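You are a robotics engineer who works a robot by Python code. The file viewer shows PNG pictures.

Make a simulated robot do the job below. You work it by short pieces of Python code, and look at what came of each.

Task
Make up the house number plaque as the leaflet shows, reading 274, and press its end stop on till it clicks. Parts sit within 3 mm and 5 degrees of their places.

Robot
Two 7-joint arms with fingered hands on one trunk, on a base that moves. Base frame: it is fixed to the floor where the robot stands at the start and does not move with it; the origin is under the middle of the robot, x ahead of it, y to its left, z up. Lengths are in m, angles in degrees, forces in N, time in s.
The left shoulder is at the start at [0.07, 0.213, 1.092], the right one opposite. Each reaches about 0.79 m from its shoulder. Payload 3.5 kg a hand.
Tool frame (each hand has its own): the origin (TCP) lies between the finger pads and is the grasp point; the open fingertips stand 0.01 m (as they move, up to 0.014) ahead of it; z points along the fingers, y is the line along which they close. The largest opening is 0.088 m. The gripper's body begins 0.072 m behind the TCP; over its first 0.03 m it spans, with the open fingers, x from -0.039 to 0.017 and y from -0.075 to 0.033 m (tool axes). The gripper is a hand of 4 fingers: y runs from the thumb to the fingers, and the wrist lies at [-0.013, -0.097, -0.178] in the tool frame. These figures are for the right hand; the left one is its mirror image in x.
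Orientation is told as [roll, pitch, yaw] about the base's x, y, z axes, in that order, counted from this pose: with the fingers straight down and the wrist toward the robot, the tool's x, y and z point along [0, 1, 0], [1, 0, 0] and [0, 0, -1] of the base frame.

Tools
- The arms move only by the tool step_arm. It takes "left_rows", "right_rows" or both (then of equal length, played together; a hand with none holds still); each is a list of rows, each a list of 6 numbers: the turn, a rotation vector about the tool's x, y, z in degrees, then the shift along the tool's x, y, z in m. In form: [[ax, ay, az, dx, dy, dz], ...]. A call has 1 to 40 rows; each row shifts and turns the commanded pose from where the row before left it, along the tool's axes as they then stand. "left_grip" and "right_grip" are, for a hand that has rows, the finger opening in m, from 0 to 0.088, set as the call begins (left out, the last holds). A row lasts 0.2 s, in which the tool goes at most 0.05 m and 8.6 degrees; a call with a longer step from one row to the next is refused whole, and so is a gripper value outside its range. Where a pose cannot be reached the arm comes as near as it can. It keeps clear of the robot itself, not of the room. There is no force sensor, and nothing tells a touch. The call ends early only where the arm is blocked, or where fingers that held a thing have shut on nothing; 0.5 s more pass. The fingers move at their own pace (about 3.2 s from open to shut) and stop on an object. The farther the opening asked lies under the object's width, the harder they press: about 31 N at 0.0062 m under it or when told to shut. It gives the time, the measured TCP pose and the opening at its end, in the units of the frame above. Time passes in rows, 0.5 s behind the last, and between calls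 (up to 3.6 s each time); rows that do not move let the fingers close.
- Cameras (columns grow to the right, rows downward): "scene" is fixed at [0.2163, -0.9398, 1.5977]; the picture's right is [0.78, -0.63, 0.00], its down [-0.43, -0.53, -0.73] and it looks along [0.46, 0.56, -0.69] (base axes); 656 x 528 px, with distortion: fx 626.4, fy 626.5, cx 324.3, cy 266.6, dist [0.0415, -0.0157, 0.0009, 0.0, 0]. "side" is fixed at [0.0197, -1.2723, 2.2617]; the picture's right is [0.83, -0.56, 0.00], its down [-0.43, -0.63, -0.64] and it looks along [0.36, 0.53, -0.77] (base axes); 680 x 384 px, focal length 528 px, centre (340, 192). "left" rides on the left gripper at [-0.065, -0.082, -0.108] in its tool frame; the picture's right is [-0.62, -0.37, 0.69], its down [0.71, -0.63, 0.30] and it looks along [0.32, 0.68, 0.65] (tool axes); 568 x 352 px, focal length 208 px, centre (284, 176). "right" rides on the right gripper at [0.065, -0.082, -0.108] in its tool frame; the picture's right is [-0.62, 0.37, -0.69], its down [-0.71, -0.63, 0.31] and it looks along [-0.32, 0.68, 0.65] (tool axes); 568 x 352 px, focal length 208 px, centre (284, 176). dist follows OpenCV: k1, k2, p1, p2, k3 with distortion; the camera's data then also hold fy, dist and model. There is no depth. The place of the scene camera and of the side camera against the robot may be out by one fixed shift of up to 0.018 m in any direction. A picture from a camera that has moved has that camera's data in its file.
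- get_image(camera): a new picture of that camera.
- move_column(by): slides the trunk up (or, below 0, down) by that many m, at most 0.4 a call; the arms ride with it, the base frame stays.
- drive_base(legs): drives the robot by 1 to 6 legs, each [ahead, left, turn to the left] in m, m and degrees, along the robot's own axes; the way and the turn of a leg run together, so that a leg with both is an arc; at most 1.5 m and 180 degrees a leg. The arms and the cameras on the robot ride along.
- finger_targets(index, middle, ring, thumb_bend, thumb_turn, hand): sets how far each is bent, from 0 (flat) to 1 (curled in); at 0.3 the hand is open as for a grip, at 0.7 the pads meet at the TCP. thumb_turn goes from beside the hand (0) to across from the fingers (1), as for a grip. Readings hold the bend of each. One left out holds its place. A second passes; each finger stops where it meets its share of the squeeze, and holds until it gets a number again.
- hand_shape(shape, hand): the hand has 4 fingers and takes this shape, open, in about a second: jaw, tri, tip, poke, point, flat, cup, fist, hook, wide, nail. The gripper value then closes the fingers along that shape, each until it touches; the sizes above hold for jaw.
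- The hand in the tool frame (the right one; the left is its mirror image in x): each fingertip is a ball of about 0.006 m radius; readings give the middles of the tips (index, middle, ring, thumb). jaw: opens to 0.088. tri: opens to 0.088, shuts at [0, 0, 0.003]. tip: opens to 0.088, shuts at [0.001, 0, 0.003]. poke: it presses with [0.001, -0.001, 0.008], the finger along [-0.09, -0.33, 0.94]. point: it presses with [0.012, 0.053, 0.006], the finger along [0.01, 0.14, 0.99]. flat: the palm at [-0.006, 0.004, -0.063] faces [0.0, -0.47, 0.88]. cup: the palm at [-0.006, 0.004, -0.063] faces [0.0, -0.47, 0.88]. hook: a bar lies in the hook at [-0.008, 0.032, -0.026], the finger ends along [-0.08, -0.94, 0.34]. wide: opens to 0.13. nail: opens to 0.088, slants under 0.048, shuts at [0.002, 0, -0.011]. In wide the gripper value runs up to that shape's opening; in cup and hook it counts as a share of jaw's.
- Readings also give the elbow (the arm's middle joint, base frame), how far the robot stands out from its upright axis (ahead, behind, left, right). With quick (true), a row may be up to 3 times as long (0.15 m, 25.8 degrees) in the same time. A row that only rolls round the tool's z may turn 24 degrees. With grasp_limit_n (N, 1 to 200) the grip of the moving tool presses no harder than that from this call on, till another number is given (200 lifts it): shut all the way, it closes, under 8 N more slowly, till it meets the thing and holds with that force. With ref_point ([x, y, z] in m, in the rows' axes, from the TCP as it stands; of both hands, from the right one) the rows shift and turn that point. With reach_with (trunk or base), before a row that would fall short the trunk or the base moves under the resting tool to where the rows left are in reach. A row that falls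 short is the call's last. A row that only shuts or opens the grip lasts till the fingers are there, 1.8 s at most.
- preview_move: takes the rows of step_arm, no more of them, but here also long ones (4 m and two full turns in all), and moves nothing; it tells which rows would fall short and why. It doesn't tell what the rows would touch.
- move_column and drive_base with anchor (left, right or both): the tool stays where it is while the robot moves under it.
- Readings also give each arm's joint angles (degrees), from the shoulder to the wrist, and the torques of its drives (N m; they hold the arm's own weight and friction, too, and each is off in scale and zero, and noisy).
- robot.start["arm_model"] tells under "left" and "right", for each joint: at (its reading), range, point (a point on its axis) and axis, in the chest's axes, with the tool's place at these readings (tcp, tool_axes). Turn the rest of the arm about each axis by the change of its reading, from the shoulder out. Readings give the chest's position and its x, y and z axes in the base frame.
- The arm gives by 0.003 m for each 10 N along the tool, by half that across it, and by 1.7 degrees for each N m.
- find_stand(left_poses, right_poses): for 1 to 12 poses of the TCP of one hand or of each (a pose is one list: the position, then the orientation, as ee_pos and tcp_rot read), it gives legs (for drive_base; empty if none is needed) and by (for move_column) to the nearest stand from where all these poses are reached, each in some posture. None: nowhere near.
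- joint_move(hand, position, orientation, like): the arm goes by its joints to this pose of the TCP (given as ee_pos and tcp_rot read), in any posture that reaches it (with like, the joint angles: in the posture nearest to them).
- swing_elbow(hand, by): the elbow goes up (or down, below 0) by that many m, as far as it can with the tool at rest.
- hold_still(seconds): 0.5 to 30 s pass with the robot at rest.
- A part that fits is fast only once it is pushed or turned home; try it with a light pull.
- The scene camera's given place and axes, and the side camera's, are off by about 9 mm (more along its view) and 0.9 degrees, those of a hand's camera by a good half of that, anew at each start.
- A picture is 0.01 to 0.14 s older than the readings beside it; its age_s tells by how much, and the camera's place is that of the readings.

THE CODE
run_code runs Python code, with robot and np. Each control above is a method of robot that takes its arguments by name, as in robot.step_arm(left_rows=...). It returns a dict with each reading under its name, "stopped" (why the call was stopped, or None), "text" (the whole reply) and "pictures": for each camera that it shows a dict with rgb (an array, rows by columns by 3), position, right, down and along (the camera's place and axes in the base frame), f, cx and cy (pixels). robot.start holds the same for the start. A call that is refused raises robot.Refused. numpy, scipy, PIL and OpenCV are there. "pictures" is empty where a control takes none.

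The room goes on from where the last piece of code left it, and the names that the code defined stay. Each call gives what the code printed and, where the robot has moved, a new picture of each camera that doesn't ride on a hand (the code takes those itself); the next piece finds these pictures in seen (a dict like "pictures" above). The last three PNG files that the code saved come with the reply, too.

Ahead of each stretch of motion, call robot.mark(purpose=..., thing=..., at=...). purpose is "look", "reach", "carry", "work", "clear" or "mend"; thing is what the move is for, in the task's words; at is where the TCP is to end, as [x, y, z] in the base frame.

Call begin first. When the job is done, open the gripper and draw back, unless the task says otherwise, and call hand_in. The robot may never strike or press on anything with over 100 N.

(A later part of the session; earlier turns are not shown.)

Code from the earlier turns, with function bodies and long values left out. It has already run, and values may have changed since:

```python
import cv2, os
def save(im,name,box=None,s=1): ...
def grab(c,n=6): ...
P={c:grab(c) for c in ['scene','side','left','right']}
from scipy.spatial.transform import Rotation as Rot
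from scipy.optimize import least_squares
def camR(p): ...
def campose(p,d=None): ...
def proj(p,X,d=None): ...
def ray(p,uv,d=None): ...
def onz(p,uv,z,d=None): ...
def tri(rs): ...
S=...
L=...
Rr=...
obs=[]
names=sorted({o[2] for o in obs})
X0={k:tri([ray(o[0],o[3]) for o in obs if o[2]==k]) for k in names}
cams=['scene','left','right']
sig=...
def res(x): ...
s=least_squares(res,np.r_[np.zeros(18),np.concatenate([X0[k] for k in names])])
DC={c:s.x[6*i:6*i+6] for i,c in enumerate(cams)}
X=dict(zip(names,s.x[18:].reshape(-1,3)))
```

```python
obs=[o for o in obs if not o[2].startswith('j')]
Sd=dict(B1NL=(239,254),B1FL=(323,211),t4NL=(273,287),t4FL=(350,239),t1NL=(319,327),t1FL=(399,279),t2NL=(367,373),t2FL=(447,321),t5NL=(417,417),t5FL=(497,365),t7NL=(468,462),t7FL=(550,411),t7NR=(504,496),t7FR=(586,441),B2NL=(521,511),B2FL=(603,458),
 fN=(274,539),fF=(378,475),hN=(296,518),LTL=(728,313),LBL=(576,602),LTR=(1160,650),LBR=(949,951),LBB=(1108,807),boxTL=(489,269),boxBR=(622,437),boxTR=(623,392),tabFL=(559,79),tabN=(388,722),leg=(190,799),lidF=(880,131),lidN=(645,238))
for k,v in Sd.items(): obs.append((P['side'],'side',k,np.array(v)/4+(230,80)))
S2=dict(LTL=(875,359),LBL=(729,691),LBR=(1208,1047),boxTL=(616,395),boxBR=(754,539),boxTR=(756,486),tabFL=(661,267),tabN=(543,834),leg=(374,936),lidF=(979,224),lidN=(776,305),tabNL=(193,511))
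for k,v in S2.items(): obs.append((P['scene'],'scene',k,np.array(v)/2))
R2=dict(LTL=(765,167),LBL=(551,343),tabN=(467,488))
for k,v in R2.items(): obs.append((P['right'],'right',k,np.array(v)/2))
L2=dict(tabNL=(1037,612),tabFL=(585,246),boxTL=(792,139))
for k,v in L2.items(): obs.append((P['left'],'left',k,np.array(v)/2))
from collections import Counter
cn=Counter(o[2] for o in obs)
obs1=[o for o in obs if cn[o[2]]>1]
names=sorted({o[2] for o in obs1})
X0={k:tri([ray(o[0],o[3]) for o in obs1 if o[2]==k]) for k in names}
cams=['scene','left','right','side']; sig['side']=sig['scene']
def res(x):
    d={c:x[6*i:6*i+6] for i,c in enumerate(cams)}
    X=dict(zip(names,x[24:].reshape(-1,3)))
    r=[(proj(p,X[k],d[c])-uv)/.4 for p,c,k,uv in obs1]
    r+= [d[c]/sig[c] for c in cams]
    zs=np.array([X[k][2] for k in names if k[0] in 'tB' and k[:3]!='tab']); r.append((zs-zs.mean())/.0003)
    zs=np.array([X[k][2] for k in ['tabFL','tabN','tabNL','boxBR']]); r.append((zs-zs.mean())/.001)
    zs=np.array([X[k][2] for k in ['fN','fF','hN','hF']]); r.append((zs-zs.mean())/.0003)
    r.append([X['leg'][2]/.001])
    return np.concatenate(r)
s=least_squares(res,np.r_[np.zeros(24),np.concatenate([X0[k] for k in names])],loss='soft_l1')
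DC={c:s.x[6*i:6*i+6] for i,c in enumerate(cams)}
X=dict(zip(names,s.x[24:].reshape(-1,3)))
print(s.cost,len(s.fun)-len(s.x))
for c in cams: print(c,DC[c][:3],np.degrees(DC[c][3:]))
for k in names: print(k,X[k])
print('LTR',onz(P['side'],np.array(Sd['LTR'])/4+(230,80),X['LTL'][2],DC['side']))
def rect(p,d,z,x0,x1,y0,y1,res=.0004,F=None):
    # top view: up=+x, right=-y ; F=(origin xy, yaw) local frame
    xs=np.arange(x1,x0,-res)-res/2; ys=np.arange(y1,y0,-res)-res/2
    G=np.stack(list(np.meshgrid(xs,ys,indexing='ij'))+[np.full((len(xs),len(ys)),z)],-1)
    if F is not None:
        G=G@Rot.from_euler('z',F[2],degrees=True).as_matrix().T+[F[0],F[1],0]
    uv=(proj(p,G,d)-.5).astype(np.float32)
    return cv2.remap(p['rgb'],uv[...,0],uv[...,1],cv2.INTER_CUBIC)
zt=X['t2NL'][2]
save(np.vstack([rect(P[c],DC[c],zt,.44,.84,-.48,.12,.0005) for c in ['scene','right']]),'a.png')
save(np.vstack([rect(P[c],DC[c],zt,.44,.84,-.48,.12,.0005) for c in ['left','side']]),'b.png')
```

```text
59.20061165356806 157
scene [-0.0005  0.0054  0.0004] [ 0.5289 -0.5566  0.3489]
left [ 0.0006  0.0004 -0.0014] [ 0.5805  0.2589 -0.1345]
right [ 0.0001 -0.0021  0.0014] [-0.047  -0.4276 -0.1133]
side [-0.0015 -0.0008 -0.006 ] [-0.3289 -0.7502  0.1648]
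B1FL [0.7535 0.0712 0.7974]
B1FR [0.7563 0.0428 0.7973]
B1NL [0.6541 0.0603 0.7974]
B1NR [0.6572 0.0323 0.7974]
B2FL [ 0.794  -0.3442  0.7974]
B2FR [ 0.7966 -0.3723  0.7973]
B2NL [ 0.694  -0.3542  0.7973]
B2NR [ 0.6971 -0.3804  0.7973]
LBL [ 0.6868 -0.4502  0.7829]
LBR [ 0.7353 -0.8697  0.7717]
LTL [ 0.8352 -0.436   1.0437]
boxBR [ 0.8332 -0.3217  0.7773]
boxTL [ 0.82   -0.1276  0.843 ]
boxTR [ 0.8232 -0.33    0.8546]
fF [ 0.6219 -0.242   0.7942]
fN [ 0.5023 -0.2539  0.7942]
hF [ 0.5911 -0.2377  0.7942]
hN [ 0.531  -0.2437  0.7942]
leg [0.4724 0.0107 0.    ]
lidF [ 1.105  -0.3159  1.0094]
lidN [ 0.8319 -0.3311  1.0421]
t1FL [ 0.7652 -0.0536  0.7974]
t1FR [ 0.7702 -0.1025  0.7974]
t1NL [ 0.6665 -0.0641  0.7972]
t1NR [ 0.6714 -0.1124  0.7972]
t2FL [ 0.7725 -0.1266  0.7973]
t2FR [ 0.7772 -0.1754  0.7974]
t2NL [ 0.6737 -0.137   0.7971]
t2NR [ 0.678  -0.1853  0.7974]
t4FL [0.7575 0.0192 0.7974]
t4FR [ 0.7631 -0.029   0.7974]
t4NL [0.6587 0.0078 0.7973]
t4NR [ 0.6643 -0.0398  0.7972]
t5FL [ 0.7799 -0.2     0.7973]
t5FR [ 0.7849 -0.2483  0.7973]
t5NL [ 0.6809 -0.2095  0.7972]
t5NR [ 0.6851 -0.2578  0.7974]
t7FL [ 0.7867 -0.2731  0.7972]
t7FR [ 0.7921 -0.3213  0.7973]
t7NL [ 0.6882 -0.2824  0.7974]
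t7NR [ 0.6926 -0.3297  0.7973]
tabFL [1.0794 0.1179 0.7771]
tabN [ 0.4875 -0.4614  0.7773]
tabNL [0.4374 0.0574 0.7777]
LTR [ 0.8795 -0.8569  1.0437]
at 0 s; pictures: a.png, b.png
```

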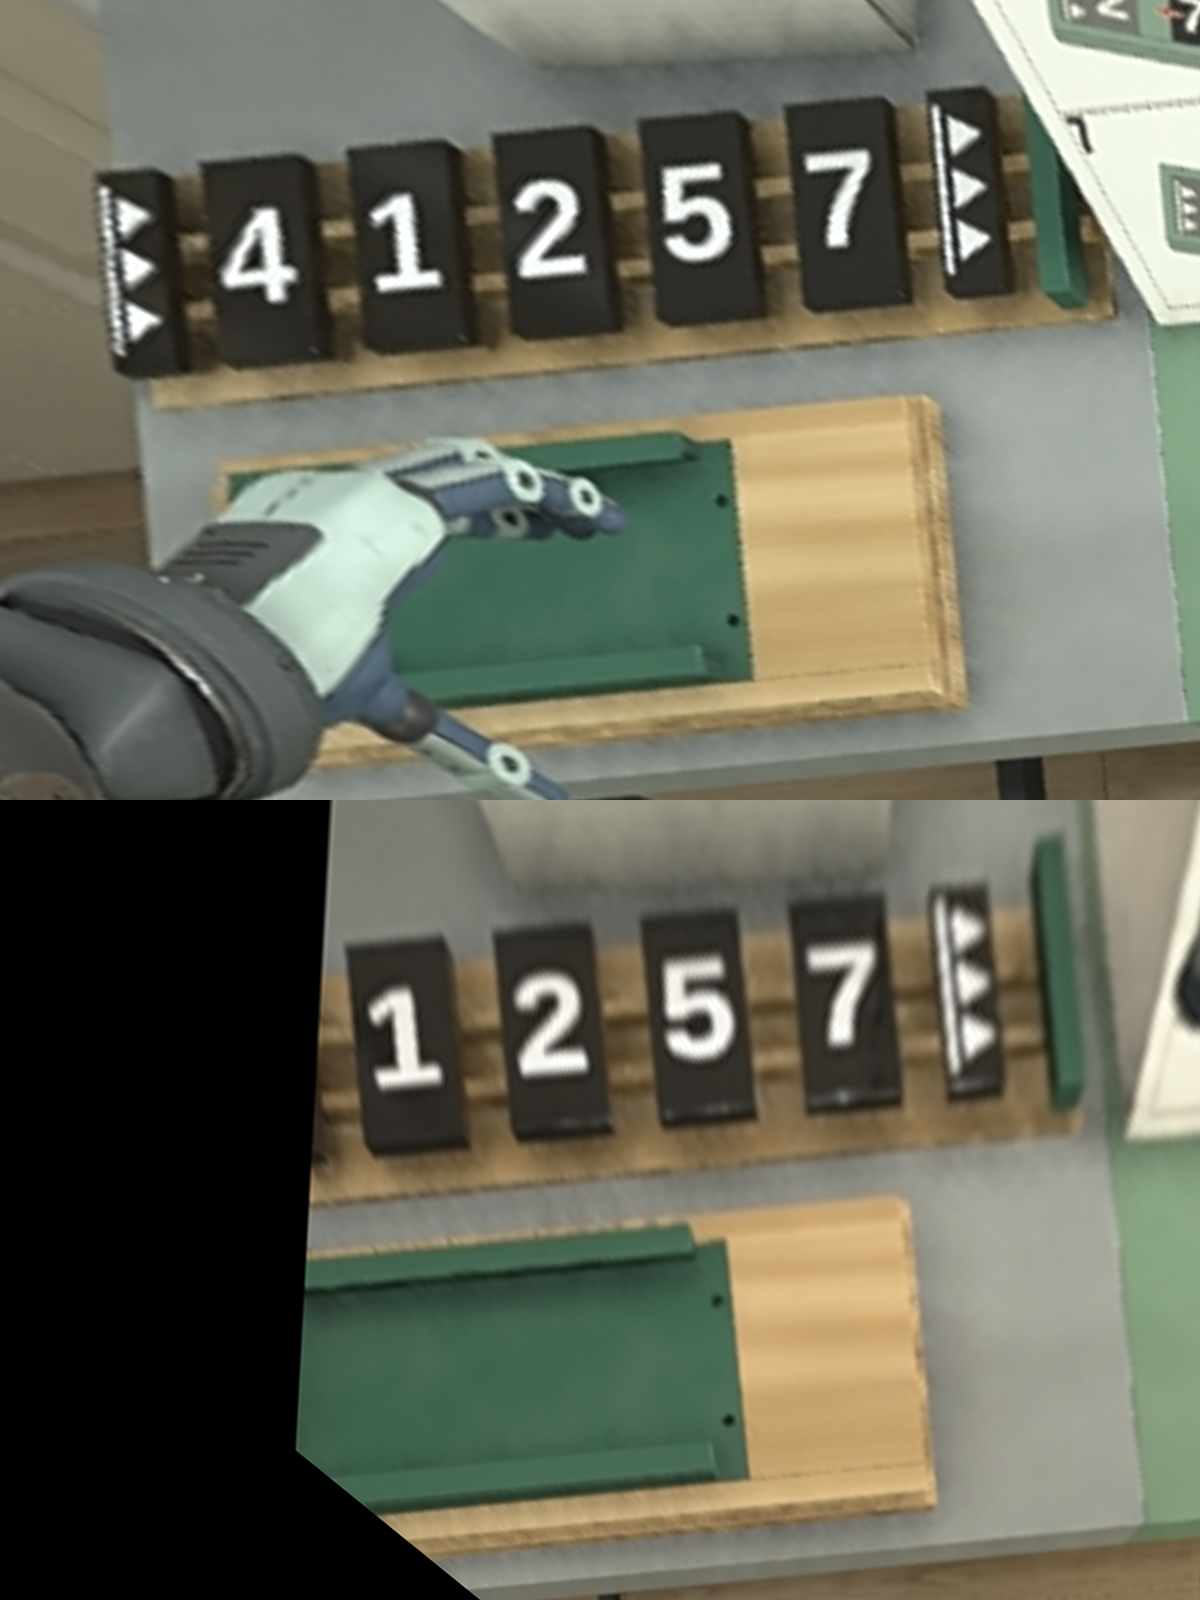

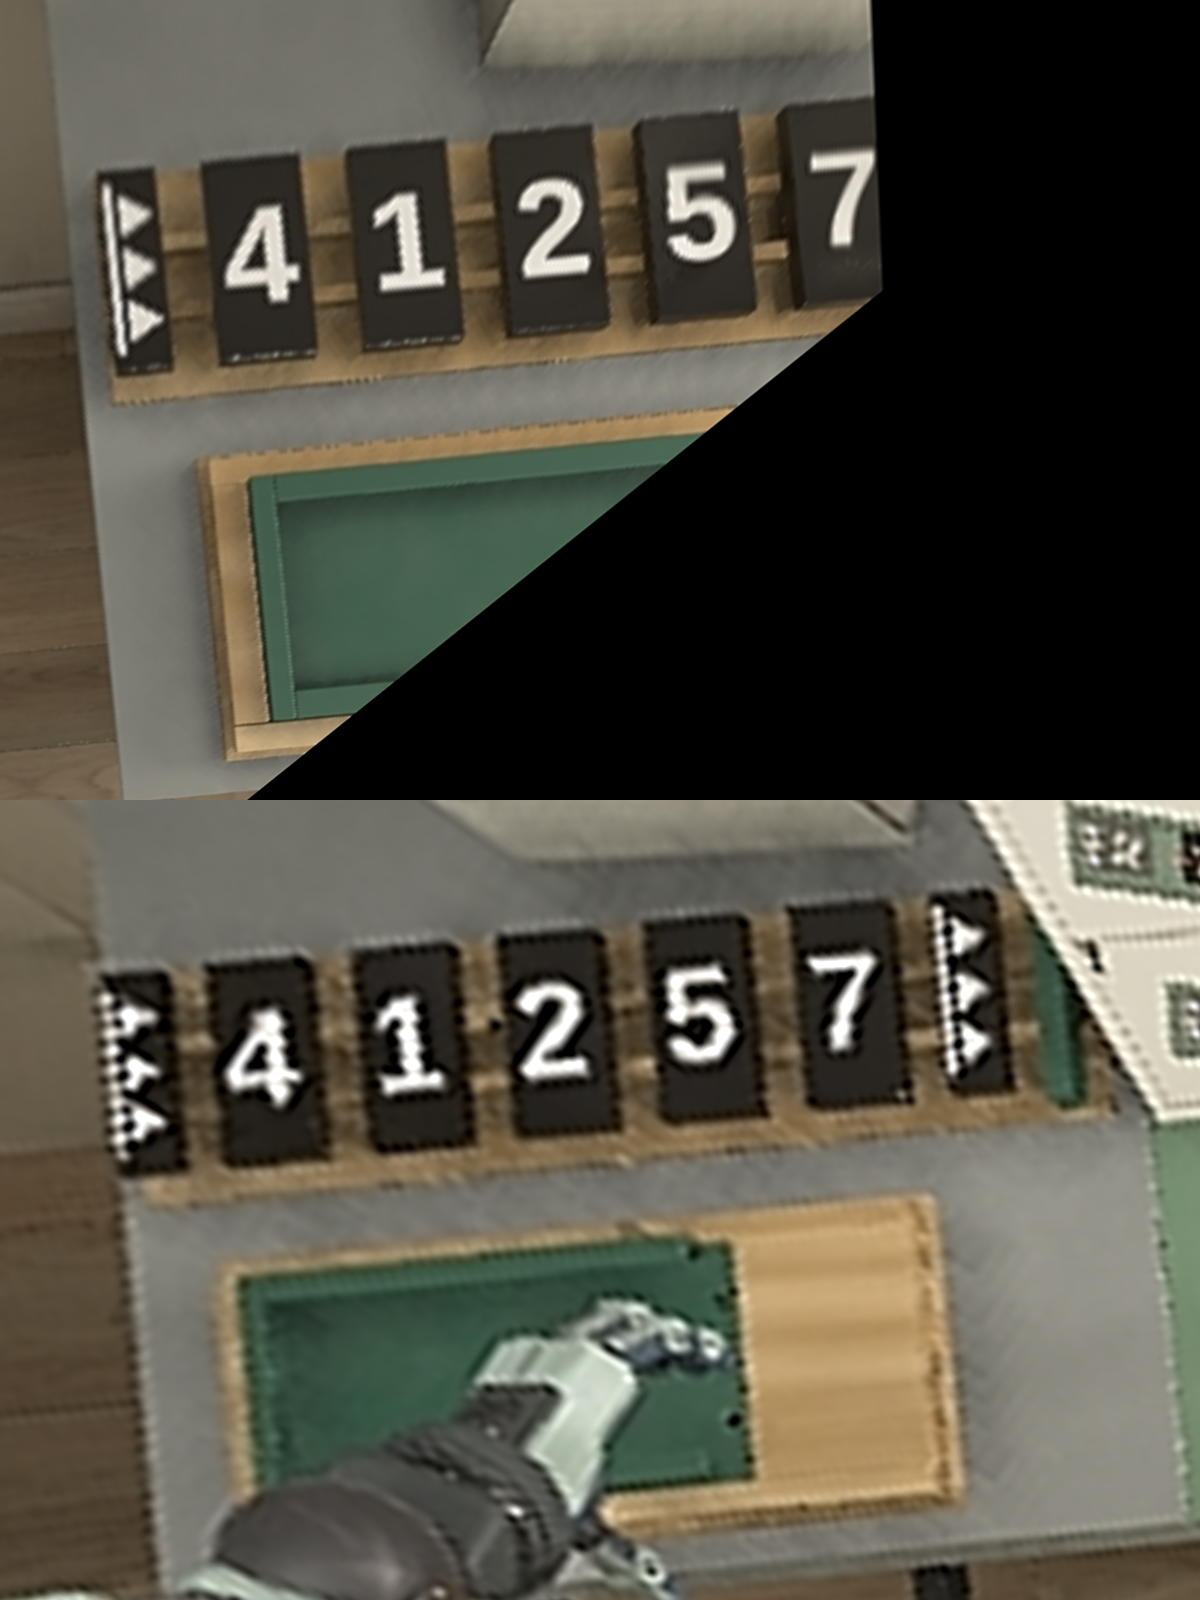

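```python
R0=np.array([[0,1,0],[1,0,0],[0,0,-1.]]).T
def rpy2R(r): return Rot.from_euler('xyz',r,degrees=True).as_matrix()@R0
def R2rpy(R): return Rot.from_matrix(R@R0.T).as_euler('xyz',degrees=True)
AM=robot.start['arm_model']
def fk(h,q,pts=False):
    m=AM[h]; R=np.eye(3); t=np.zeros(3); ps=[]
    for i in range(7):
        a=np.array(m['axis'][i]); a=a/np.linalg.norm(a); p=np.array(m['point'][i])
        ps.append(R@p+t)
        Ri=Rot.from_rotvec(a*np.radians(q[i]-m['at'][i])).as_matrix()
        t=t+R@(p-Ri@p); R=R@Ri
    T=np.array(m['tool_axes']).T
    if pts: return R@np.array(m['tcp'])+t,R@T,np.array(ps)
    return R@np.array(m['tcp'])+t,R@T
def ik(h,pos,R,stand,q0,w=.0003):
    bx,by,hd,cz=stand; Rb=Rot.from_euler('z',hd,degrees=True).as_matrix()
    p=Rb.T@(np.array(pos)-[bx,by,cz])-[.005,0,0]; Rt=Rb.T@R
    rg=np.array(AM[h]['range'],float); mid=rg.mean(1); hw=(rg[:,1]-rg[:,0])/2
    def f(q):
        a,b=fk(h,q)
        return np.r_[(a-p)*10,Rot.from_matrix(b@Rt.T).as_rotvec()*2,w*(q-q0),.02*((q-mid)/hw)**4]
    s=least_squares(f,np.clip(q0,rg[:,0]+.1,rg[:,1]-.1),bounds=(rg[:,0],rg[:,1]),max_nfev=40)
    a,b,ps=fk(h,s.x,True)
    return s.x,np.linalg.norm(a-p),np.degrees(Rot.from_matrix(b@Rt.T).magnitude()),(ps+[.005,0,0])@Rb.T+[bx,by,cz]
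YA=5.7
poses=[('B1',[.705,.052,.80],YA-90),('in',[.566,-.28,.80],YA-90),('end',[.54,-.03,.80],YA-90),('7',[.74,-.302,.80],YA-90),('stop',[.75,-.408,.80],YA-90),('B2',[.745,-.363,.80],YA-90),('m1',[.68,-.33,.85],YA-45),('m2',[.62,-.3,.85],YA),('m3',[.58,-.28,.85],YA+45),('in2',[.565,-.27,.8],YA+90),('in3',[.558,-.2,.8],YA+90)]
for st in [(.22,-.25,0,1.092),(.27,-.25,0,1.092),(.3,-.3,5,1.092),(.3,-.3,5,1.17),(.27,-.3,-10,1.15)]:
    print(st); q=np.array(AM['left']['at'])
    for n,p,y in poses:
        q,e,ea,ps=ik('left',p,rpy2R([0,0,y]),st,q)
        print('  ',n,q.round(0),round(e,4),round(ea,1),'elbow',ps[3].round(2))
print(robot.find_stand(left_poses=[p+[0,0,y] for n,p,y in poses])['text'])
```

```text
(0.22, -0.25, 0, 1.092)
   B1 [121.  35.  -3.  85. -27. -44. -98.] 0.0 0.0 elbow [0.51 0.13 1.19]
   in [122.   4.  31. 123.  -8.   8. -73.] 0.0 0.0 elbow [ 0.55 -0.03  1.23]
   end [ 138.   32.  -16.  131.  -22.  -15. -113.] 0.0 0.0 elbow [0.48 0.13 1.26]
   7 [110.  -1.  29.  78.  -9. -24. -70.] 0.0 0.0 elbow [ 0.58 -0.06  1.17]
   stop [100. -14.  40.  56.   4. -31. -70.] 0.0 0.0 elbow [ 0.57 -0.13  1.12]
   B2 [103.  -5.  43.  67.   7. -27. -76.] 0.0 0.0 elbow [ 0.58 -0.08  1.14]
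   m1 [118.   2.  56. 106.  34.  15. -27.] 0.0 0.0 elbow [ 0.56 -0.05  1.22]
   m2 [125. -17.  62. 114.  68.  10.  44.] 0.0 0.0 elbow [ 0.53 -0.15  1.24]
   m3 [121. -23.  67. 106.  84. -15.  79.] 0.0061 3.1 elbow [ 0.52 -0.18  1.22]
   in2 [109. -23.  61.  91.  84. -31. 108.] 0.0116 5.7 elbow [ 0.54 -0.18  1.17]
   in3 [116. -22.  53. 103.  74. -34. 114.] 0.0 0.0 elbow [ 0.54 -0.17  1.19]
(0.27, -0.25, 0, 1.092)
   B1 [ 129.   37.   -9.   98.  -23.  -39. -105.] 0.0 0.0 elbow [0.54 0.14 1.22]
   in [123.   2.  33. 132.  -7.  17. -71.] 0.0 0.0 elbow [ 0.6  -0.04  1.23]
   end [ 127.   89.   37.  140.   48.   -9. -125.] 0.0001 0.0 elbow [0.38 0.26 1.09]
   7 [ 97.  17.  66.  91.  30. -11. -94.] 0.0 0.0 elbow [0.63 0.02 1.12]
   stop [ 94.  -3.  68.  70.  33. -14. -91.] 0.0 0.0 elbow [ 0.64 -0.08  1.1 ]
   B2 [ 95.   6.  68.  81.  32. -12. -92.] 0.0 0.0 elbow [ 0.64 -0.03  1.11]
   m1 [107.   7.  72. 115.  54.  25. -25.] 0.0 0.0 elbow [ 0.63 -0.03  1.17]
   m2 [126. -21.  68. 122.  74.   9.  56.] 0.0001 0.0 elbow [ 0.56 -0.17  1.24]
   m3 [122. -23.  73. 115.  84. -17.  90.] 0.0104 5.0 elbow [ 0.57 -0.18  1.23]
   in2 [108. -23.  66. 100.  84. -31. 119.] 0.0112 5.5 elbow [ 0.59 -0.18  1.16]
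   in3 [115. -22.  59. 113.  74. -33. 126.] 0.0 0.0 elbow [ 0.59 -0.17  1.19]
(0.3, -0.3, 5, 1.092)
   B1 [ 127.   36.  -10.   95.  -25.  -44. -108.] 0.0 0.0 elbow [0.54 0.12 1.21]
   in [124.   4.  28. 138. -12.  18. -81.] 0.0 0.0 elbow [ 0.61 -0.05  1.24]
   end [ 139.   29.  -30.  137.  -29.  -17. -128.] 0.0 0.0 elbow [0.52 0.09 1.26]
   7 [119.  -0.  25.  99. -14. -13. -73.] 0.0 0.0 elbow [ 0.62 -0.07  1.21]
   stop [110.  -9.  42.  85.   1. -15. -70.] 0.0 0.0 elbow [ 0.64 -0.12  1.17]
   B2 [111.  -0.  43.  92.   4. -14. -76.] 0.0 0.0 elbow [ 0.64 -0.08  1.18]
   m1 [124.   2.  55. 125.  33.  24. -19.] 0.0 0.0 elbow [ 0.61 -0.07  1.25]
   m2 [132. -22.  68. 133.  69.  12.  62.] 0.0001 0.0 elbow [ 0.57 -0.2   1.26]
   m3 [123. -23.  76. 126.  84. -16.  96.] 0.008 3.7 elbow [ 0.59 -0.2   1.23]
   in2 [109. -23.  68. 110.  84. -29. 124.] 0.0067 3.3 elbow [ 0.62 -0.2   1.17]
   in3 [116. -20.  61. 123.  73. -28. 130.] 0.0 0.0 elbow [ 0.61 -0.18  1.2 ]
(0.3, -0.3, 5, 1.17)
   B1 [ 111.   36.   -5.   86.  -30.  -39. -109.] 0.0 0.0 elbow [0.57 0.12 1.23]
   in [106.   5.  25. 129. -12.  23. -92.] 0.0 0.0 elbow [ 0.64 -0.04  1.23]
   end [ 119.   34.  -21.  128.  -32.  -10. -131.] 0.0 0.0 elbow [0.56 0.11 1.26]
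   7 [104.   0.  27.  92. -11. -10. -81.] 0.0 0.0 elbow [ 0.65 -0.07  1.22]
   stop [ 96. -10.  42.  76.   5. -13. -79.] 0.0 0.0 elbow [ 0.65 -0.12  1.18]
   B2 [ 97.  -1.  43.  84.   6. -11. -85.] 0.0 0.0 elbow [ 0.65 -0.08  1.18]
   m1 [105.   3.  55. 119.  35.  35. -30.] 0.0 0.0 elbow [ 0.64 -0.06  1.23]
   m2 [106. -23.  61. 125.  84.  27.  62.] 0.0011 0.6 elbow [ 0.62 -0.2   1.23]
   m3 [107. -23.  65. 121.  84.  -1.  95.] 0.0143 7.5 elbow [ 0.62 -0.2   1.23]
   in2 [ 93. -23.  59. 102.  84. -16. 121.] 0.0099 5.3 elbow [ 0.63 -0.2   1.17]
   in3 [ 99. -22.  51. 113.  76. -16. 128.] 0.0 0.0 elbow [ 0.63 -0.19  1.19]
(0.27, -0.3, -10, 1.15)
   B1 [ 125.   52.  -23.   91.  -29.  -41. -113.] 0.0 0.0 elbow [0.57 0.11 1.23]
   in [112.  17.  12. 137. -21.  26. -95.] 0.0 0.0 elbow [ 0.66 -0.07  1.23]
   end [ 123.   40.  -45.  131.  -47.  -12. -134.] 0.0 0.0 elbow [0.6  0.07 1.25]
   7 [113.   8.   8. 101. -26.  -4. -75.] 0.0 0.0 elbow [ 0.66 -0.12  1.24]
   stop [108.  -1.  22.  88. -13.  -7. -66.] 0.0 0.0 elbow [ 0.66 -0.17  1.22]
   B2 [110.   7.  21.  95. -14.  -6. -73.] 0.0 0.0 elbow [ 0.66 -0.13  1.22]
   m1 [123.   5.  32. 128.  19.  35. -18.] 0.0 0.0 elbow [ 0.64 -0.14  1.29]
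   m2 [121. -20.  50. 135.  69.  22.  75.] 0.0001 0.0 elbow [ 0.59 -0.26  1.27]
   m3 [117. -23.  58. 127.  76. -11. 109.] 0.0 0.0 elbow [ 0.59 -0.28  1.26]
   in2 [104. -18.  51. 110.  71. -26. 132.] 0.0 0.0 elbow [ 0.63 -0.26  1.2 ]
   in3 [106. -10.  46. 124.  67. -18. 137.] 0.0 0.0 elbow [ 0.64 -0.22  1.21]
legs: [[0.225, -0.3, 0.0], [0.0, 0.0, -15.0]]
by: 0.0
at 0 s; pictures: scene, side
```

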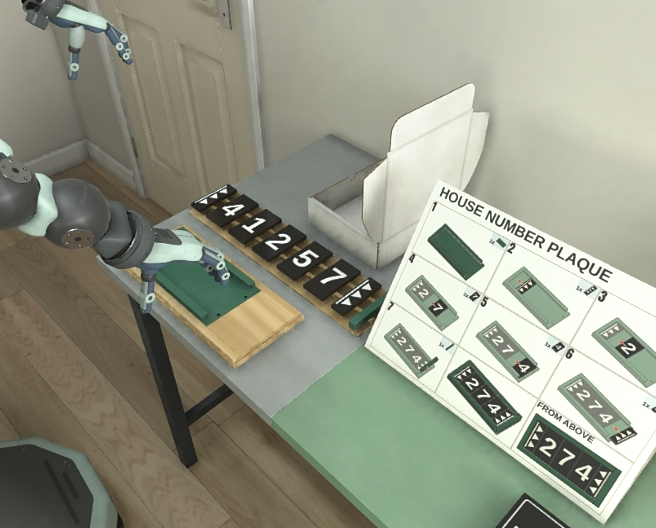

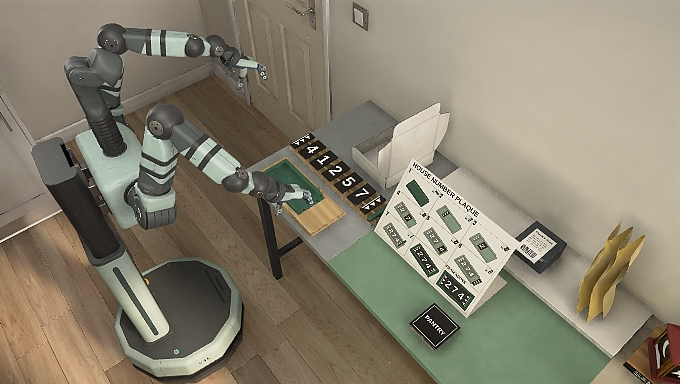

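```python
import time
_A={h:(np.array(AM[h]['axis'])/np.linalg.norm(AM[h]['axis'],axis=1)[:,None],np.array(AM[h]['point']),np.array(AM[h]['at']),np.array(AM[h]['tcp']),np.array(AM[h]['tool_axes']).T) for h in AM}
def skew(a): return np.array([[0,-a[2],a[1]],[a[2],0,-a[0]],[-a[1],a[0],0]])
_K={h:[skew(a) for a in _A[h][0]] for h in AM}
def fk2(h,q):
    ax,pt,at,tcp,T=_A[h]; R=np.eye(3); t=np.zeros(3); ps=[];as_=[]
    th=np.radians(q-at)
    for i in range(7):
        ps.append(R@pt[i]+t); as_.append(R@ax[i]); K=_K[h][i]
        Ri=np.eye(3)+np.sin(th[i])*K+(1-np.cos(th[i]))*K@K
        t=t+R@(pt[i]-Ri@pt[i]); R=R@Ri
    return R@tcp+t,R@T,np.array(ps),np.array(as_)
def ik(h,pos,R,stand,q0,n=25):
    bx,by,hd,cz=stand; Rb=Rot.from_euler('z',hd,degrees=True).as_matrix()
    p=Rb.T@(np.array(pos)-[bx,by,cz])-[.005,0,0]; Rt=Rb.T@R
    rg=np.array(AM[h]['range'],float); q=np.array(q0,float)
    for it in range(n):
        a,b,ps,ax=fk2(h,q)
        e=np.r_[p-a,.3*Rot.from_matrix(Rt@b.T).as_rotvec()]
        J=np.vstack([np.cross(ax,a-ps).T,.3*ax.T])
        Ji=J.T@np.linalg.inv(J@J.T+1e-4*np.eye(6))
        g=np.exp(-(q-rg[:,0])/12)-np.exp(-(rg[:,1]-q)/12)
        g=g/(np.abs(g).max()+.02)*.12*(it<n-4)
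        dq=np.degrees(Ji@e+(np.eye(7)-Ji@J)@g); dq*=min(1,20/np.abs(dq).max())
        q=q+dq
    a,b,ps,ax=fk2(h,q)
    return q,np.linalg.norm(a-p),np.minimum(q-rg[:,0],rg[:,1]-q),(ps+[.005,0,0])@Rb.T+[bx,by,cz]
def segd(A,B):
    return np.linalg.norm(A[:,None]-B[None],axis=2).min()
def poly(ps): return np.vstack([np.linspace(a,b,15) for a,b in zip(ps[:-1],ps[1:])])
a,b,psR,_=fk2('right',_A['right'][2]); psR=np.vstack([psR[1:],a])
out=[];t0=time.time()
for bx in (.17,.21,.25):
  for by in (-.24,-.29,-.34,-.39,-.44):
    for hd in (-25,-15,-5,5):
      for cz in (1.092,):
        st=(bx,by,hd,cz); q=_A['left'][2]; ms=[];dm=9;es=0
        Rb=Rot.from_euler('z',hd,degrees=True).as_matrix(); RA=poly(psR@Rb.T+[bx,by,cz])
        for n,p,y in poses:
            q,e,m,ps=ik('left',p,rpy2R([0,0,y]),st,q); m[3]=min(m[3],q[3]-30); ms.append(m.min()); dm=min(dm,segd(poly(ps[3:]),RA)); es=max(es,e)
        oc=[segd(np.linspace(P[c]['position'],[.56,-.24,.8],80),RA) for c in ('scene','side')]
        out.append((min(ms),st,poses[int(np.argmin(ms))][0],round(es,4),round(dm,2),np.round(oc,2)))
print(time.time()-t0)
for o in sorted(out,key=lambda o:-o[0])[:30]: print(o)
```

```text
3.3964688777923584
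(np.float64(11.785461669520608), (0.17, -0.39, -5, 1.092), 'B1', np.float64(0.0), np.float64(0.33), array([0.02, 0.02]))
(np.float64(11.060370636705926), (0.17, -0.24, -25, 1.092), 'end', np.float64(0.0), np.float64(0.33), array([0.1 , 0.12]))
(np.float64(10.013973061477623), (0.17, -0.29, -15, 1.092), 'in2', np.float64(0.0), np.float64(0.31), array([0.03, 0.06]))
(np.float64(9.579064119360282), (0.17, -0.34, -15, 1.092), 'm2', np.float64(0.0), np.float64(0.34), array([0.03, 0.06]))
(np.float64(7.630077343277691), (0.21, -0.29, -15, 1.092), 'in', np.float64(0.0), np.float64(0.28), array([0.01, 0.03]))
(np.float64(7.561146614991044), (0.21, -0.34, -5, 1.092), 'in2', np.float64(0.0), np.float64(0.27), array([0.06, 0.03]))
(np.float64(7.390488115821938), (0.17, -0.29, -25, 1.092), 'm2', np.float64(0.0), np.float64(0.35), array([0.1 , 0.12]))
(np.float64(6.733104575586996), (0.17, -0.34, -5, 1.092), 'in2', np.float64(0.0), np.float64(0.3), array([0.02, 0.02]))
(np.float64(5.638347953078579), (0.25, -0.39, 5, 1.092), 'in2', np.float64(0.0), np.float64(0.25), array([0.02, 0.02]))
(np.float64(5.069779886453816), (0.21, -0.39, 5, 1.092), 'in2', np.float64(0.0), np.float64(0.27), array([0.04, 0.01]))
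(np.float64(4.855902645545427), (0.21, -0.39, -5, 1.092), 'm2', np.float64(0.0), np.float64(0.31), array([0.05, 0.01]))
(np.float64(4.158813190881091), (0.17, -0.39, -15, 1.092), 'm2', np.float64(0.0), np.float64(0.37), array([0.03, 0.06]))
(np.float64(4.082212298993937), (0.21, -0.24, -25, 1.092), 'in', np.float64(0.0), np.float64(0.29), array([0.07, 0.08]))
(np.float64(3.8351611156127774), (0.25, -0.34, -5, 1.092), 'm2', np.float64(0.0), np.float64(0.25), array([0.06, 0.02]))
(np.float64(3.3082587291521506), (0.21, -0.24, -15, 1.092), 'in2', np.float64(0.0), np.float64(0.25), array([0.  , 0.03]))
(np.float64(2.570621075977229), (0.17, -0.24, -15, 1.092), 'in2', np.float64(0.0), np.float64(0.29), array([0.04, 0.06]))
(np.float64(1.9728306827108781), (0.21, -0.34, -15, 1.092), 'm2', np.float64(0.0), np.float64(0.31), array([0.01, 0.02]))
(np.float64(0.8525125165762404), (0.25, -0.44, 5, 1.092), 'm2', np.float64(0.0), np.float64(0.3), array([0.02, 0.06]))
(np.float64(0.5831647559947442), (0.21, -0.44, -5, 1.092), 'm2', np.float64(0.0), np.float64(0.35), array([0.02, 0.03]))
(np.float64(0.5685434603501562), (0.21, -0.29, -25, 1.092), 'in', np.float64(0.0), np.float64(0.32), array([0.06, 0.08]))
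(np.float64(0.5180133366025643), (0.17, -0.34, -25, 1.092), 'm2', np.float64(0.0), np.float64(0.37), array([0.09, 0.11]))
(np.float64(0.5168832241046459), (0.21, -0.29, -5, 1.092), 'in2', np.float64(0.0), np.float64(0.24), array([0.06, 0.03]))
(np.float64(0.4583086429001355), (0.25, -0.29, -5, 1.092), 'm3', np.float64(0.0), np.float64(0.22), array([0.09, 0.06]))
(np.float64(0.3929077011698894), (0.25, -0.29, -15, 1.092), 'in', np.float64(0.0), np.float64(0.25), array([0.04, 0.01]))
(np.float64(-0.234545799988382), (0.25, -0.24, -15, 1.092), 'end', np.float64(0.0), np.float64(0.22), array([0.04, 0.01]))
(np.float64(-0.6040793988390583), (0.17, -0.29, -5, 1.092), 'in2', np.float64(0.0), np.float64(0.27), array([0.03, 0.01]))
(np.float64(-1.1248162592686022), (0.25, -0.34, 5, 1.092), 'in2', np.float64(0.0), np.float64(0.22), array([0.05, 0.02]))
(np.float64(-1.8381775755254814), (0.21, -0.34, 5, 1.092), 'in2', np.float64(0.0), np.float64(0.24), array([0.08, 0.04]))
(np.float64(-2.502860442102076), (0.25, -0.24, -25, 1.092), 'in', np.float64(0.0), np.float64(0.26), array([0.03, 0.05]))
(np.float64(-3.19033163266252), (0.25, -0.39, -5, 1.092), 'm2', np.float64(0.0), np.float64(0.29), array([0.03, 0.02]))
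at 0 s; pictures: none, as the robot has not moved
```

```python
out=[]
for bx in (.13,.15,.17,.19):
  for by in (-.17,-.2,-.23,-.26,-.29):
    for hd in (-35,-30,-25,-20):
      for cz in (1.092,1.15):
        st=(bx,by,hd,cz); q=_A['left'][2]; ms=[];es=0
        Rb=Rot.from_euler('z',hd,degrees=True).as_matrix(); RA=poly(psR@Rb.T+[bx,by,cz])
        for n,p,y in poses:
            q,e,m,ps=ik('left',p,rpy2R([0,0,y]),st,q); m[3]=min(m[3],q[3]-30); ms.append(m.min()); es=max(es,e)
        oc=[segd(np.linspace(P[c]['position'],[.56,-.24,.8],80),RA) for c in ('scene','side')]
        out.append((round(min(ms),1),st,np.round(ms),round(es,4),np.round(oc,2)))
for o in sorted(out,key=lambda o:-o[0])[:14]: print(o)
save(P['scene']['rgb'],'a.png',(190,270,275,335),14)
# leaflet rectified
src=np.float32([[875/2,359/2],proj(P['scene'],[.8795,-.8569,1.0437],DC['scene']),[1208/2,1047/2],[729/2,691/2]])
H=cv2.getPerspectiveTransform(src,np.float32([[0,0],[1400,0],[1400,1000],[0,1000]]))
save(cv2.warpPerspective(P['scene']['rgb'],H,(1400,1000),flags=cv2.INTER_CUBIC),'b.png')
```

```text
(np.float64(18.8), (0.13, -0.23, -35, 1.15), array([31., 19., 23., 54., 38., 46., 30., 19., 20., 22., 30.]), np.float64(0.0), array([0.18, 0.21]))
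(np.float64(18.7), (0.13, -0.26, -30, 1.15), array([38., 20., 27., 51., 36., 44., 31., 19., 19., 20., 28.]), np.float64(0.0), array([0.14, 0.17]))
(np.float64(18.1), (0.13, -0.29, -25, 1.15), array([32., 22., 31., 48., 34., 41., 32., 19., 18., 19., 27.]), np.float64(0.0), array([0.12, 0.14]))
(np.float64(16.6), (0.13, -0.2, -35, 1.15), array([33., 21., 19., 51., 33., 42., 33., 24., 17., 18., 27.]), np.float64(0.0), array([0.17, 0.22]))
(np.float64(16.1), (0.13, -0.23, -30, 1.092), array([25., 16., 17., 53., 38., 46., 31., 19., 17., 17., 26.]), np.float64(0.0), array([0.17, 0.19]))
(np.float64(15.8), (0.13, -0.23, -30, 1.15), array([39., 22., 23., 49., 31., 40., 34., 24., 16., 17., 25.]), np.float64(0.0), array([0.14, 0.18]))
(np.float64(15.6), (0.13, -0.26, -25, 1.092), array([32., 18., 21., 51., 36., 44., 32., 19., 16., 16., 24.]), np.float64(0.0), array([0.14, 0.16]))
(np.float64(15.6), (0.15, -0.2, -35, 1.15), array([32., 17., 16., 57., 40., 48., 29., 21., 16., 18., 27.]), np.float64(0.0), array([0.16, 0.2 ]))
(np.float64(15.5), (0.15, -0.26, -30, 1.15), array([34., 16., 23., 57., 43., 50., 26., 16., 18., 21., 27.]), np.float64(0.0), array([0.13, 0.15]))
(np.float64(15.5), (0.15, -0.29, -25, 1.15), array([38., 18., 28., 54., 41., 48., 28., 16., 17., 19., 27.]), np.float64(0.0), array([0.1 , 0.12]))
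(np.float64(15.1), (0.15, -0.23, -35, 1.15), array([29., 15., 19., 55., 45., 52., 26., 16., 18., 22., 27.]), np.float64(0.0), array([0.16, 0.19]))
(np.float64(15.0), (0.13, -0.26, -25, 1.15), array([38., 23., 27., 46., 29., 38., 35., 24., 15., 15., 23.]), np.float64(0.0), array([0.11, 0.14]))
(np.float64(14.7), (0.13, -0.29, -30, 1.15), array([33., 19., 31., 52., 41., 47., 28., 15., 20., 24., 26.]), np.float64(0.0), array([0.15, 0.17]))
(np.float64(14.7), (0.13, -0.29, -25, 1.092), array([33., 16., 25., 53., 40., 47., 29., 15., 20., 19., 25.]), np.float64(0.0), array([0.13, 0.15]))
at 0 s; pictures: a.png, b.png
```

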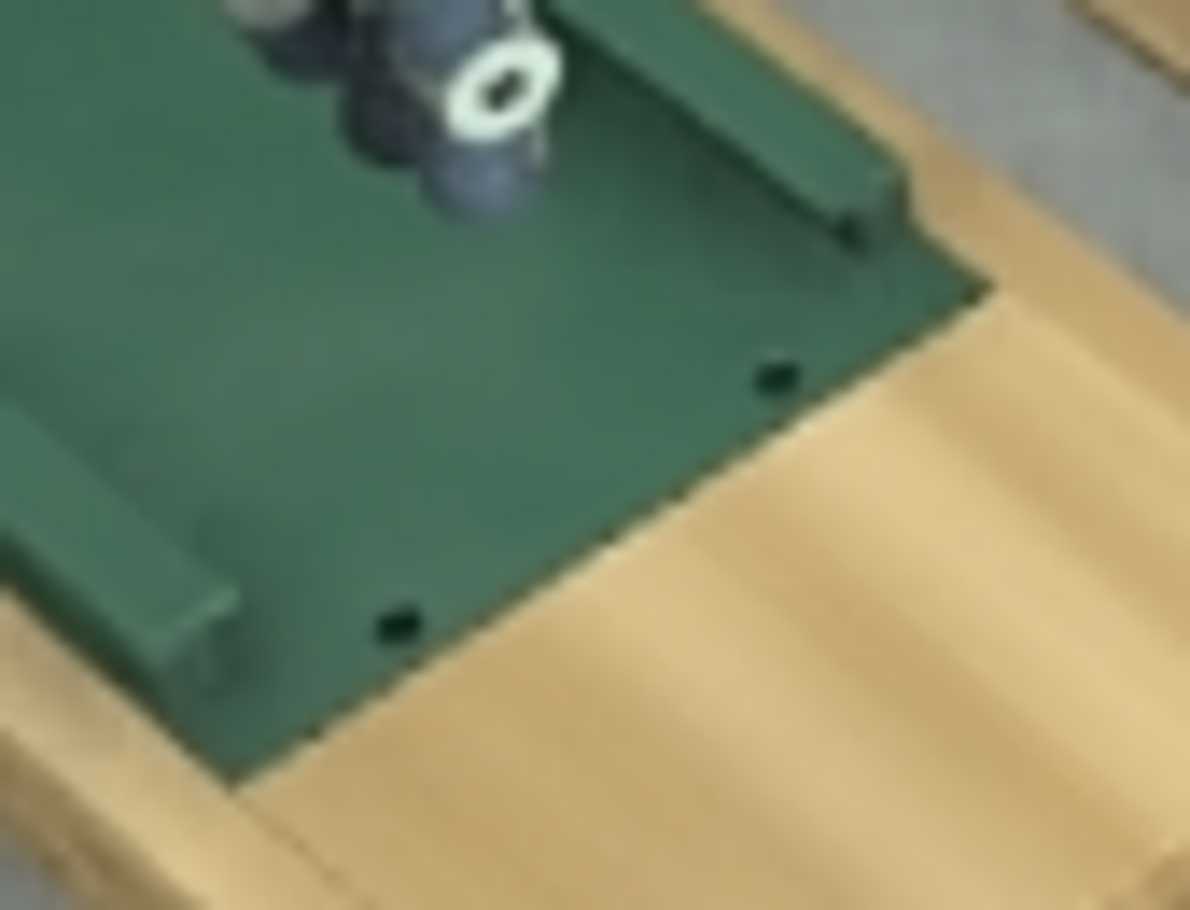

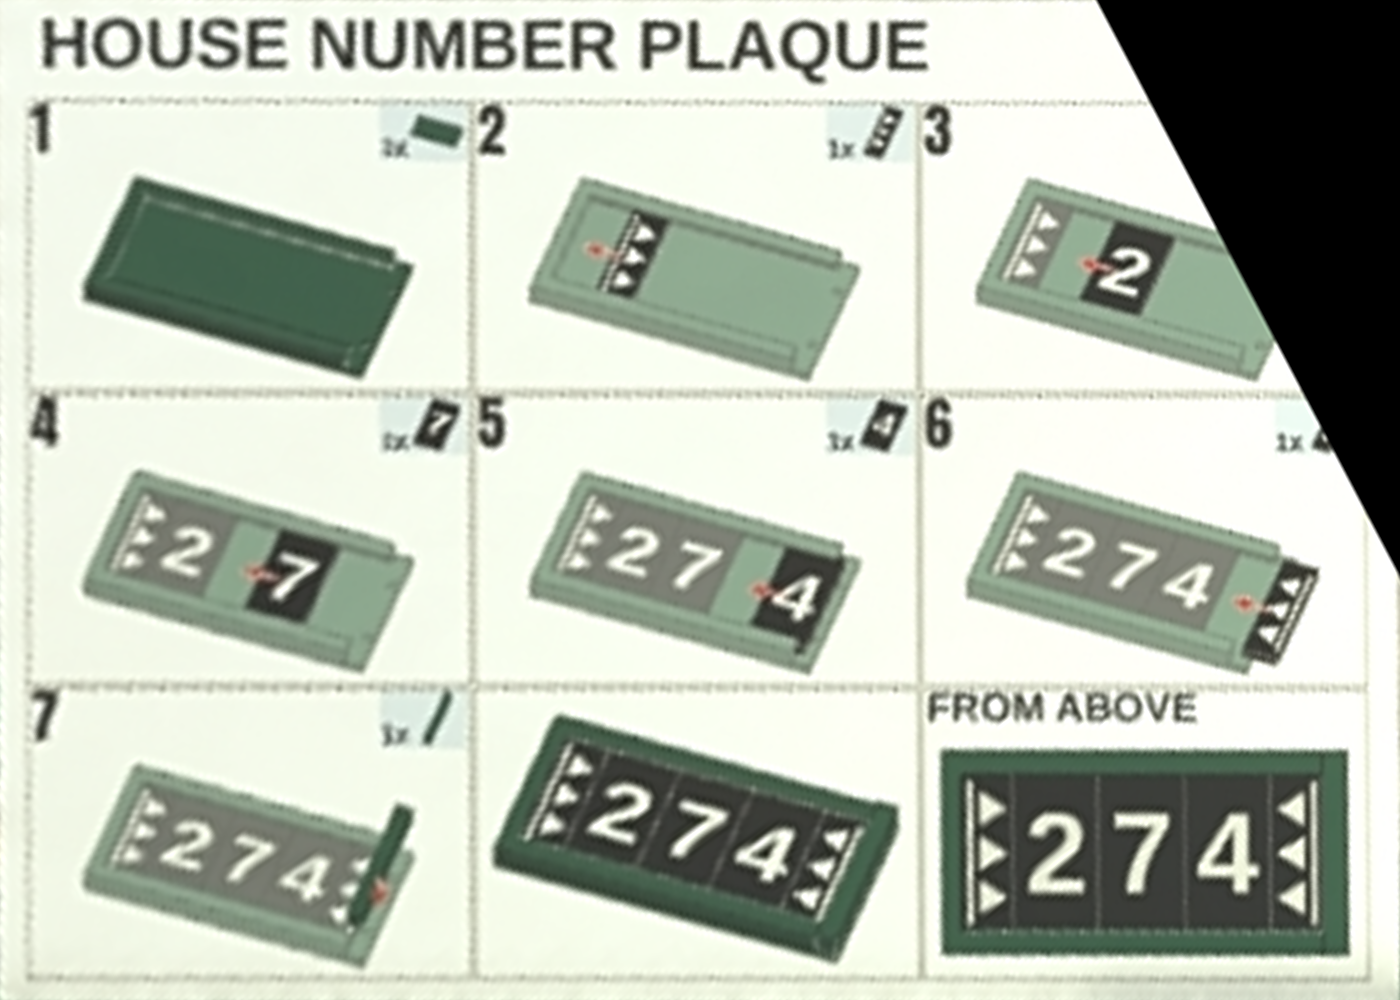

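```python
th=np.radians(-27); V=np.array([[np.sin(th)/th,-(1-np.cos(th))/th],[(1-np.cos(th))/th,np.sin(th)/th]])
al=np.linalg.solve(V,[.142,-.25]); print(al)
robot.mark(purpose='reach',thing='first border tile',at=[.705,.052,.80])
r=robot.drive_base(legs=[[float(al[0]),float(al[1]),-27]])
print(r['text']); last=r
P0=P
P1={c:grab(c) for c in ['scene','side','left','right']}
save(P1['left']['rgb'],'l.png',None,2.5)
```

```text
[ 0.1983 -0.2119]
time: 2.4
left_ee_pos: [0.6803, -0.4033, 1.1099]
left_tcp_rot: [0.1, 0.1, -27.1]
left_opening: 0.0875
left_shape: jaw
left_bend: [0.3, 0.3, 0.3, 0.3, 0.97]
left_fingertips: [[-0.0052, 0.0486, 0.0016], [0.0086, 0.0506, 0.0034], [0.0231, 0.0494, 0.0001], [0.0006, -0.0502, 0.0005]]
left_joint angles: [161.9, 2.3, 24.3, 94.3, 24.7, -30.9, -0.6]
left_joint torques: [11.18, 1.99, 0.86, -5.86, 0.02, 0.42, 0.11]
left_elbow: [0.406, -0.1413, 1.3641]
right_ee_pos: [0.3456, -0.7728, 1.0211]
right_tcp_rot: [0.2, 0.2, -27.0]
right_opening: 0.0875
right_shape: jaw
right_bend: [0.3, 0.3, 0.3, 0.3, 0.97]
right_fingertips: [[0.0051, 0.0482, 0.0023], [-0.0087, 0.05, 0.003], [-0.0236, 0.05, -0.0005], [-0.0002, -0.0503, 0.001]]
right_joint angles: [161.8, -4.7, -53.1, 123.8, -44.6, -12.6, -22.6]
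right_joint torques: [10.74, -4.77, -1.54, -2.81, -0.32, 0.31, -0.01]
right_elbow: [0.2032, -0.52, 1.3674]
trunk travel left (down, up): [-0.655, 0.185]
robot x, y, heading: [0.139, -0.2511, -27.0]
stands out: [0.617, 0.265, 0.273, 0.434]
chest position: [0.1427, -0.2516, 1.0914]
chest axes: [[0.891, -0.4541, -0.0033], [0.4541, 0.891, 0.0016], [0.0022, -0.003, 1.0]]
at 2 s; pictures: scene, side, l.png
```

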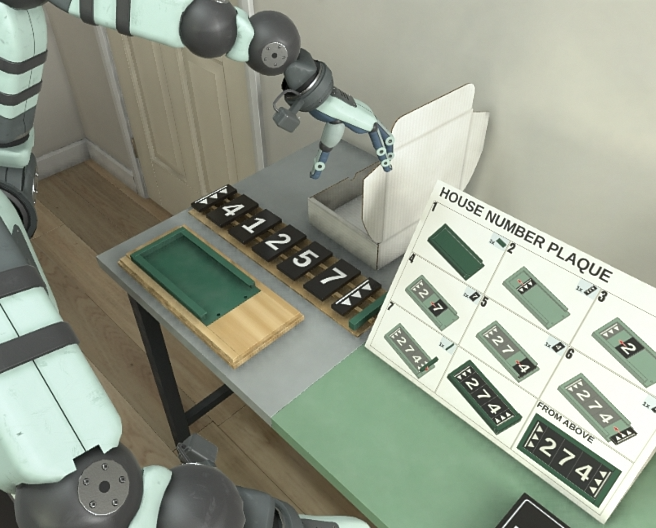

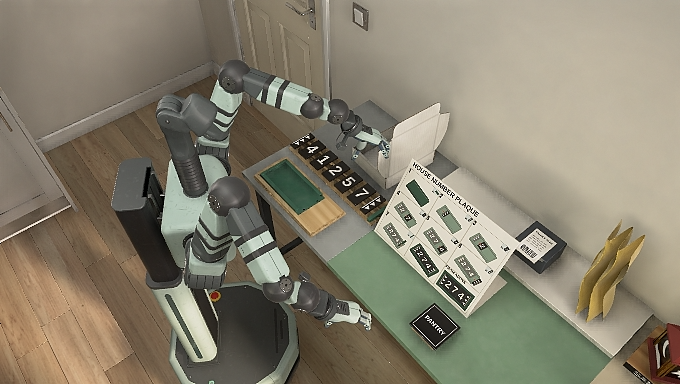

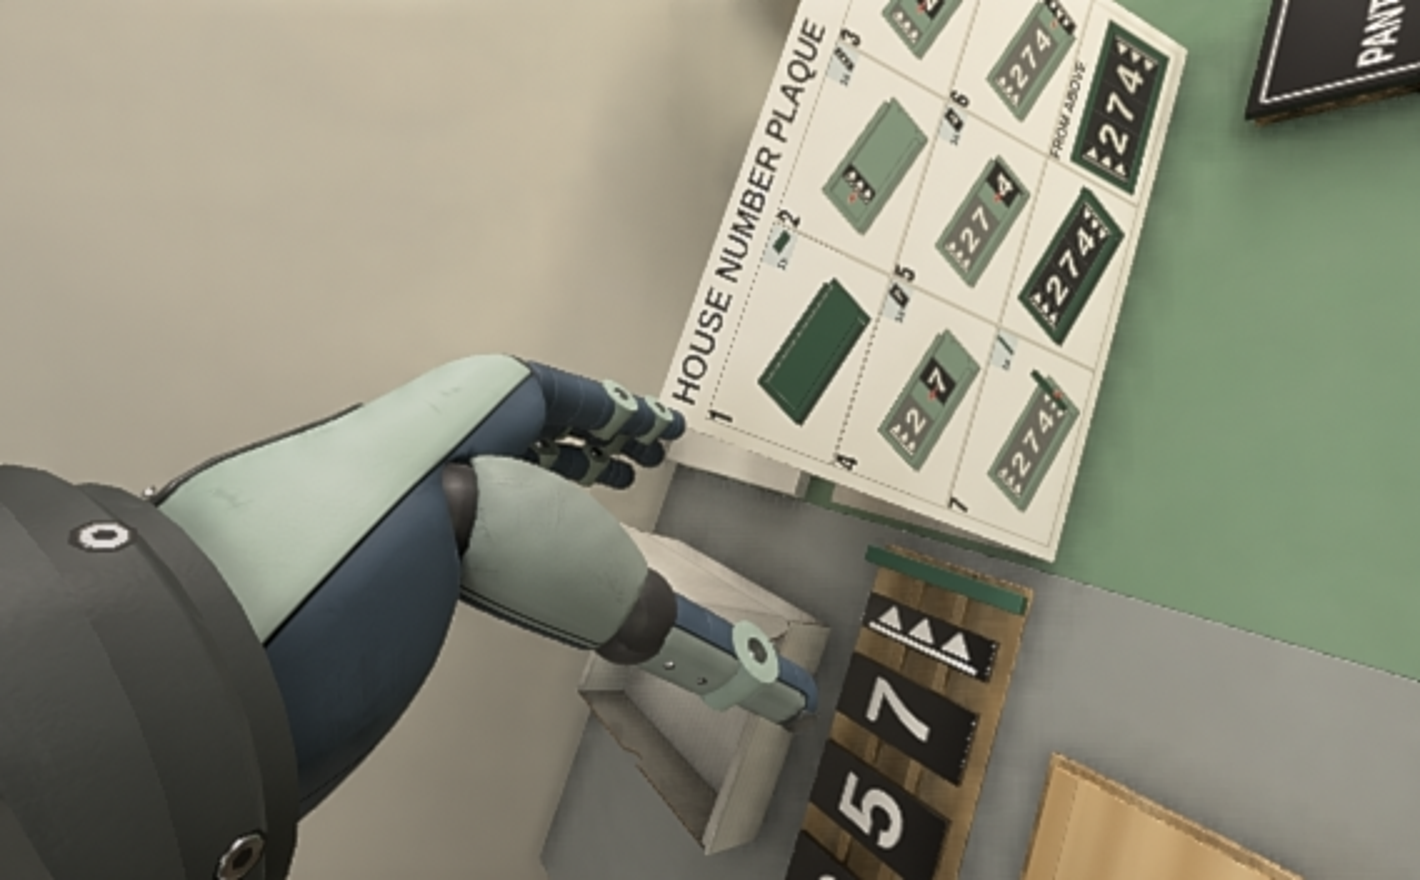

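```python
from scipy.spatial.transform import Slerp
def pose_of(r): return np.array(r['left_ee_pos'],float),rpy2R(r['left_tcp_rot'])
CMD=list(pose_of(last))
def rows_from(ps,start=None):
    p,R=start or CMD; rows=[]
    for p2,R2 in ps:
        rows.append([float(v) for v in np.r_[np.degrees(Rot.from_matrix(R.T@R2).as_rotvec()),R.T@(np.array(p2)-p)]]); p,R=np.array(p2),R2
    return rows
def line(a,b,v=.04,w=7.5,n=None,ease=False):
    ang=np.degrees(Rot.from_matrix(a[1].T@b[1]).magnitude()); d=np.linalg.norm(np.array(b[0])-a[0])
    n=n or max(1,int(np.ceil(max(d/v,ang/w)*(1.3 if ease else 1))))
    s=np.arange(1,n+1)/n
    if ease: s=.5*s+.5*(3*s*s-2*s**3)
    sl=Slerp([0,1],Rot.from_matrix([a[1],b[1]]))
    return [(np.array(a[0])*(1-u)+np.array(b[0])*u,sl(min(u,1)).as_matrix()) for u in s]
def yawR(y): return rpy2R([0,0,y])
Rl,pl=pose_of(last)[1],pose_of(last)[0]
CT=(Rl.T@(P1['left']['position']-pl),Rl.T@camR(P1['left'])); print(CT)
Rl0,pl0=pose_of(robot.start)[1],pose_of(robot.start)[0]
print(Rl0.T@(P0['left']['position']-pl0),Rl0.T@camR(P0['left']))
def vcam(p,R):
    M=R@CT[1]; return dict(position=np.array(p)+R@CT[0],right=M[:,0],down=M[:,1],along=M[:,2],f=208.,cx=284.,cy=176.)
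W1=(np.array([.675,-.20,.965]),yawR(-62))
W2=(np.array([.703,.050,.85]),yawR(YA-90))
for W in (W1,W2):
    print({k:proj(vcam(*W),X[k]).round() for k in ['fN','fF','hN','hF','B1NL','B1FL','t4NL','t2NL','t7NL']})
ps=line(CMD,W1)+line(W1,W2)
print(robot.preview_move(left_rows=rows_from(ps)))
```

```text
(array([-0.0633, -0.0793, -0.1085]), array([[-0.6202,  0.7144,  0.3239],
       [-0.3693, -0.6302,  0.6829],
       [ 0.692 ,  0.3039,  0.6548]]))
[-0.0669 -0.0807 -0.1074] [[-0.6192  0.7144  0.3259]
 [-0.3675 -0.6305  0.6837]
 [ 0.6939  0.3036  0.6529]]
{'fN': array([574., 146.]), 'fF': array([422., 197.]), 'hN': array([533., 168.]), 'hF': array([455., 193.]), 'B1NL': array([527., 681.]), 'B1FL': array([371., 576.]), 't4NL': array([478., 531.]), 't2NL': array([400., 300.]), 't7NL': array([360., 183.])}
{'fN': array([342., -29.]), 'fF': array([289.,  47.]), 'hN': array([330.,  -9.]), 'hF': array([303.,  30.]), 'B1NL': array([389., 203.]), 'B1FL': array([302., 279.]), 't4NL': array([348., 161.]), 't2NL': array([288., 101.]), 't7NL': array([258.,  71.])}
{'stopped': None, 'text': 'every row is in reach\nleft fingertips at the last pose, as now bent (base frame): [[0.703, 0.002, 0.848], [0.717, 0.003, 0.847], [0.731, 0.004, 0.85], [0.698, 0.102, 0.848]]', 'every row is in reach': '', 'left fingertips at the last pose, as now bent (base frame)': [[0.703, 0.002, 0.848], [0.717, 0.003, 0.847], [0.731, 0.004, 0.85], [0.698, 0.102, 0.848]], 'pictures': {}}
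at 2 s; pictures: scene, side
```

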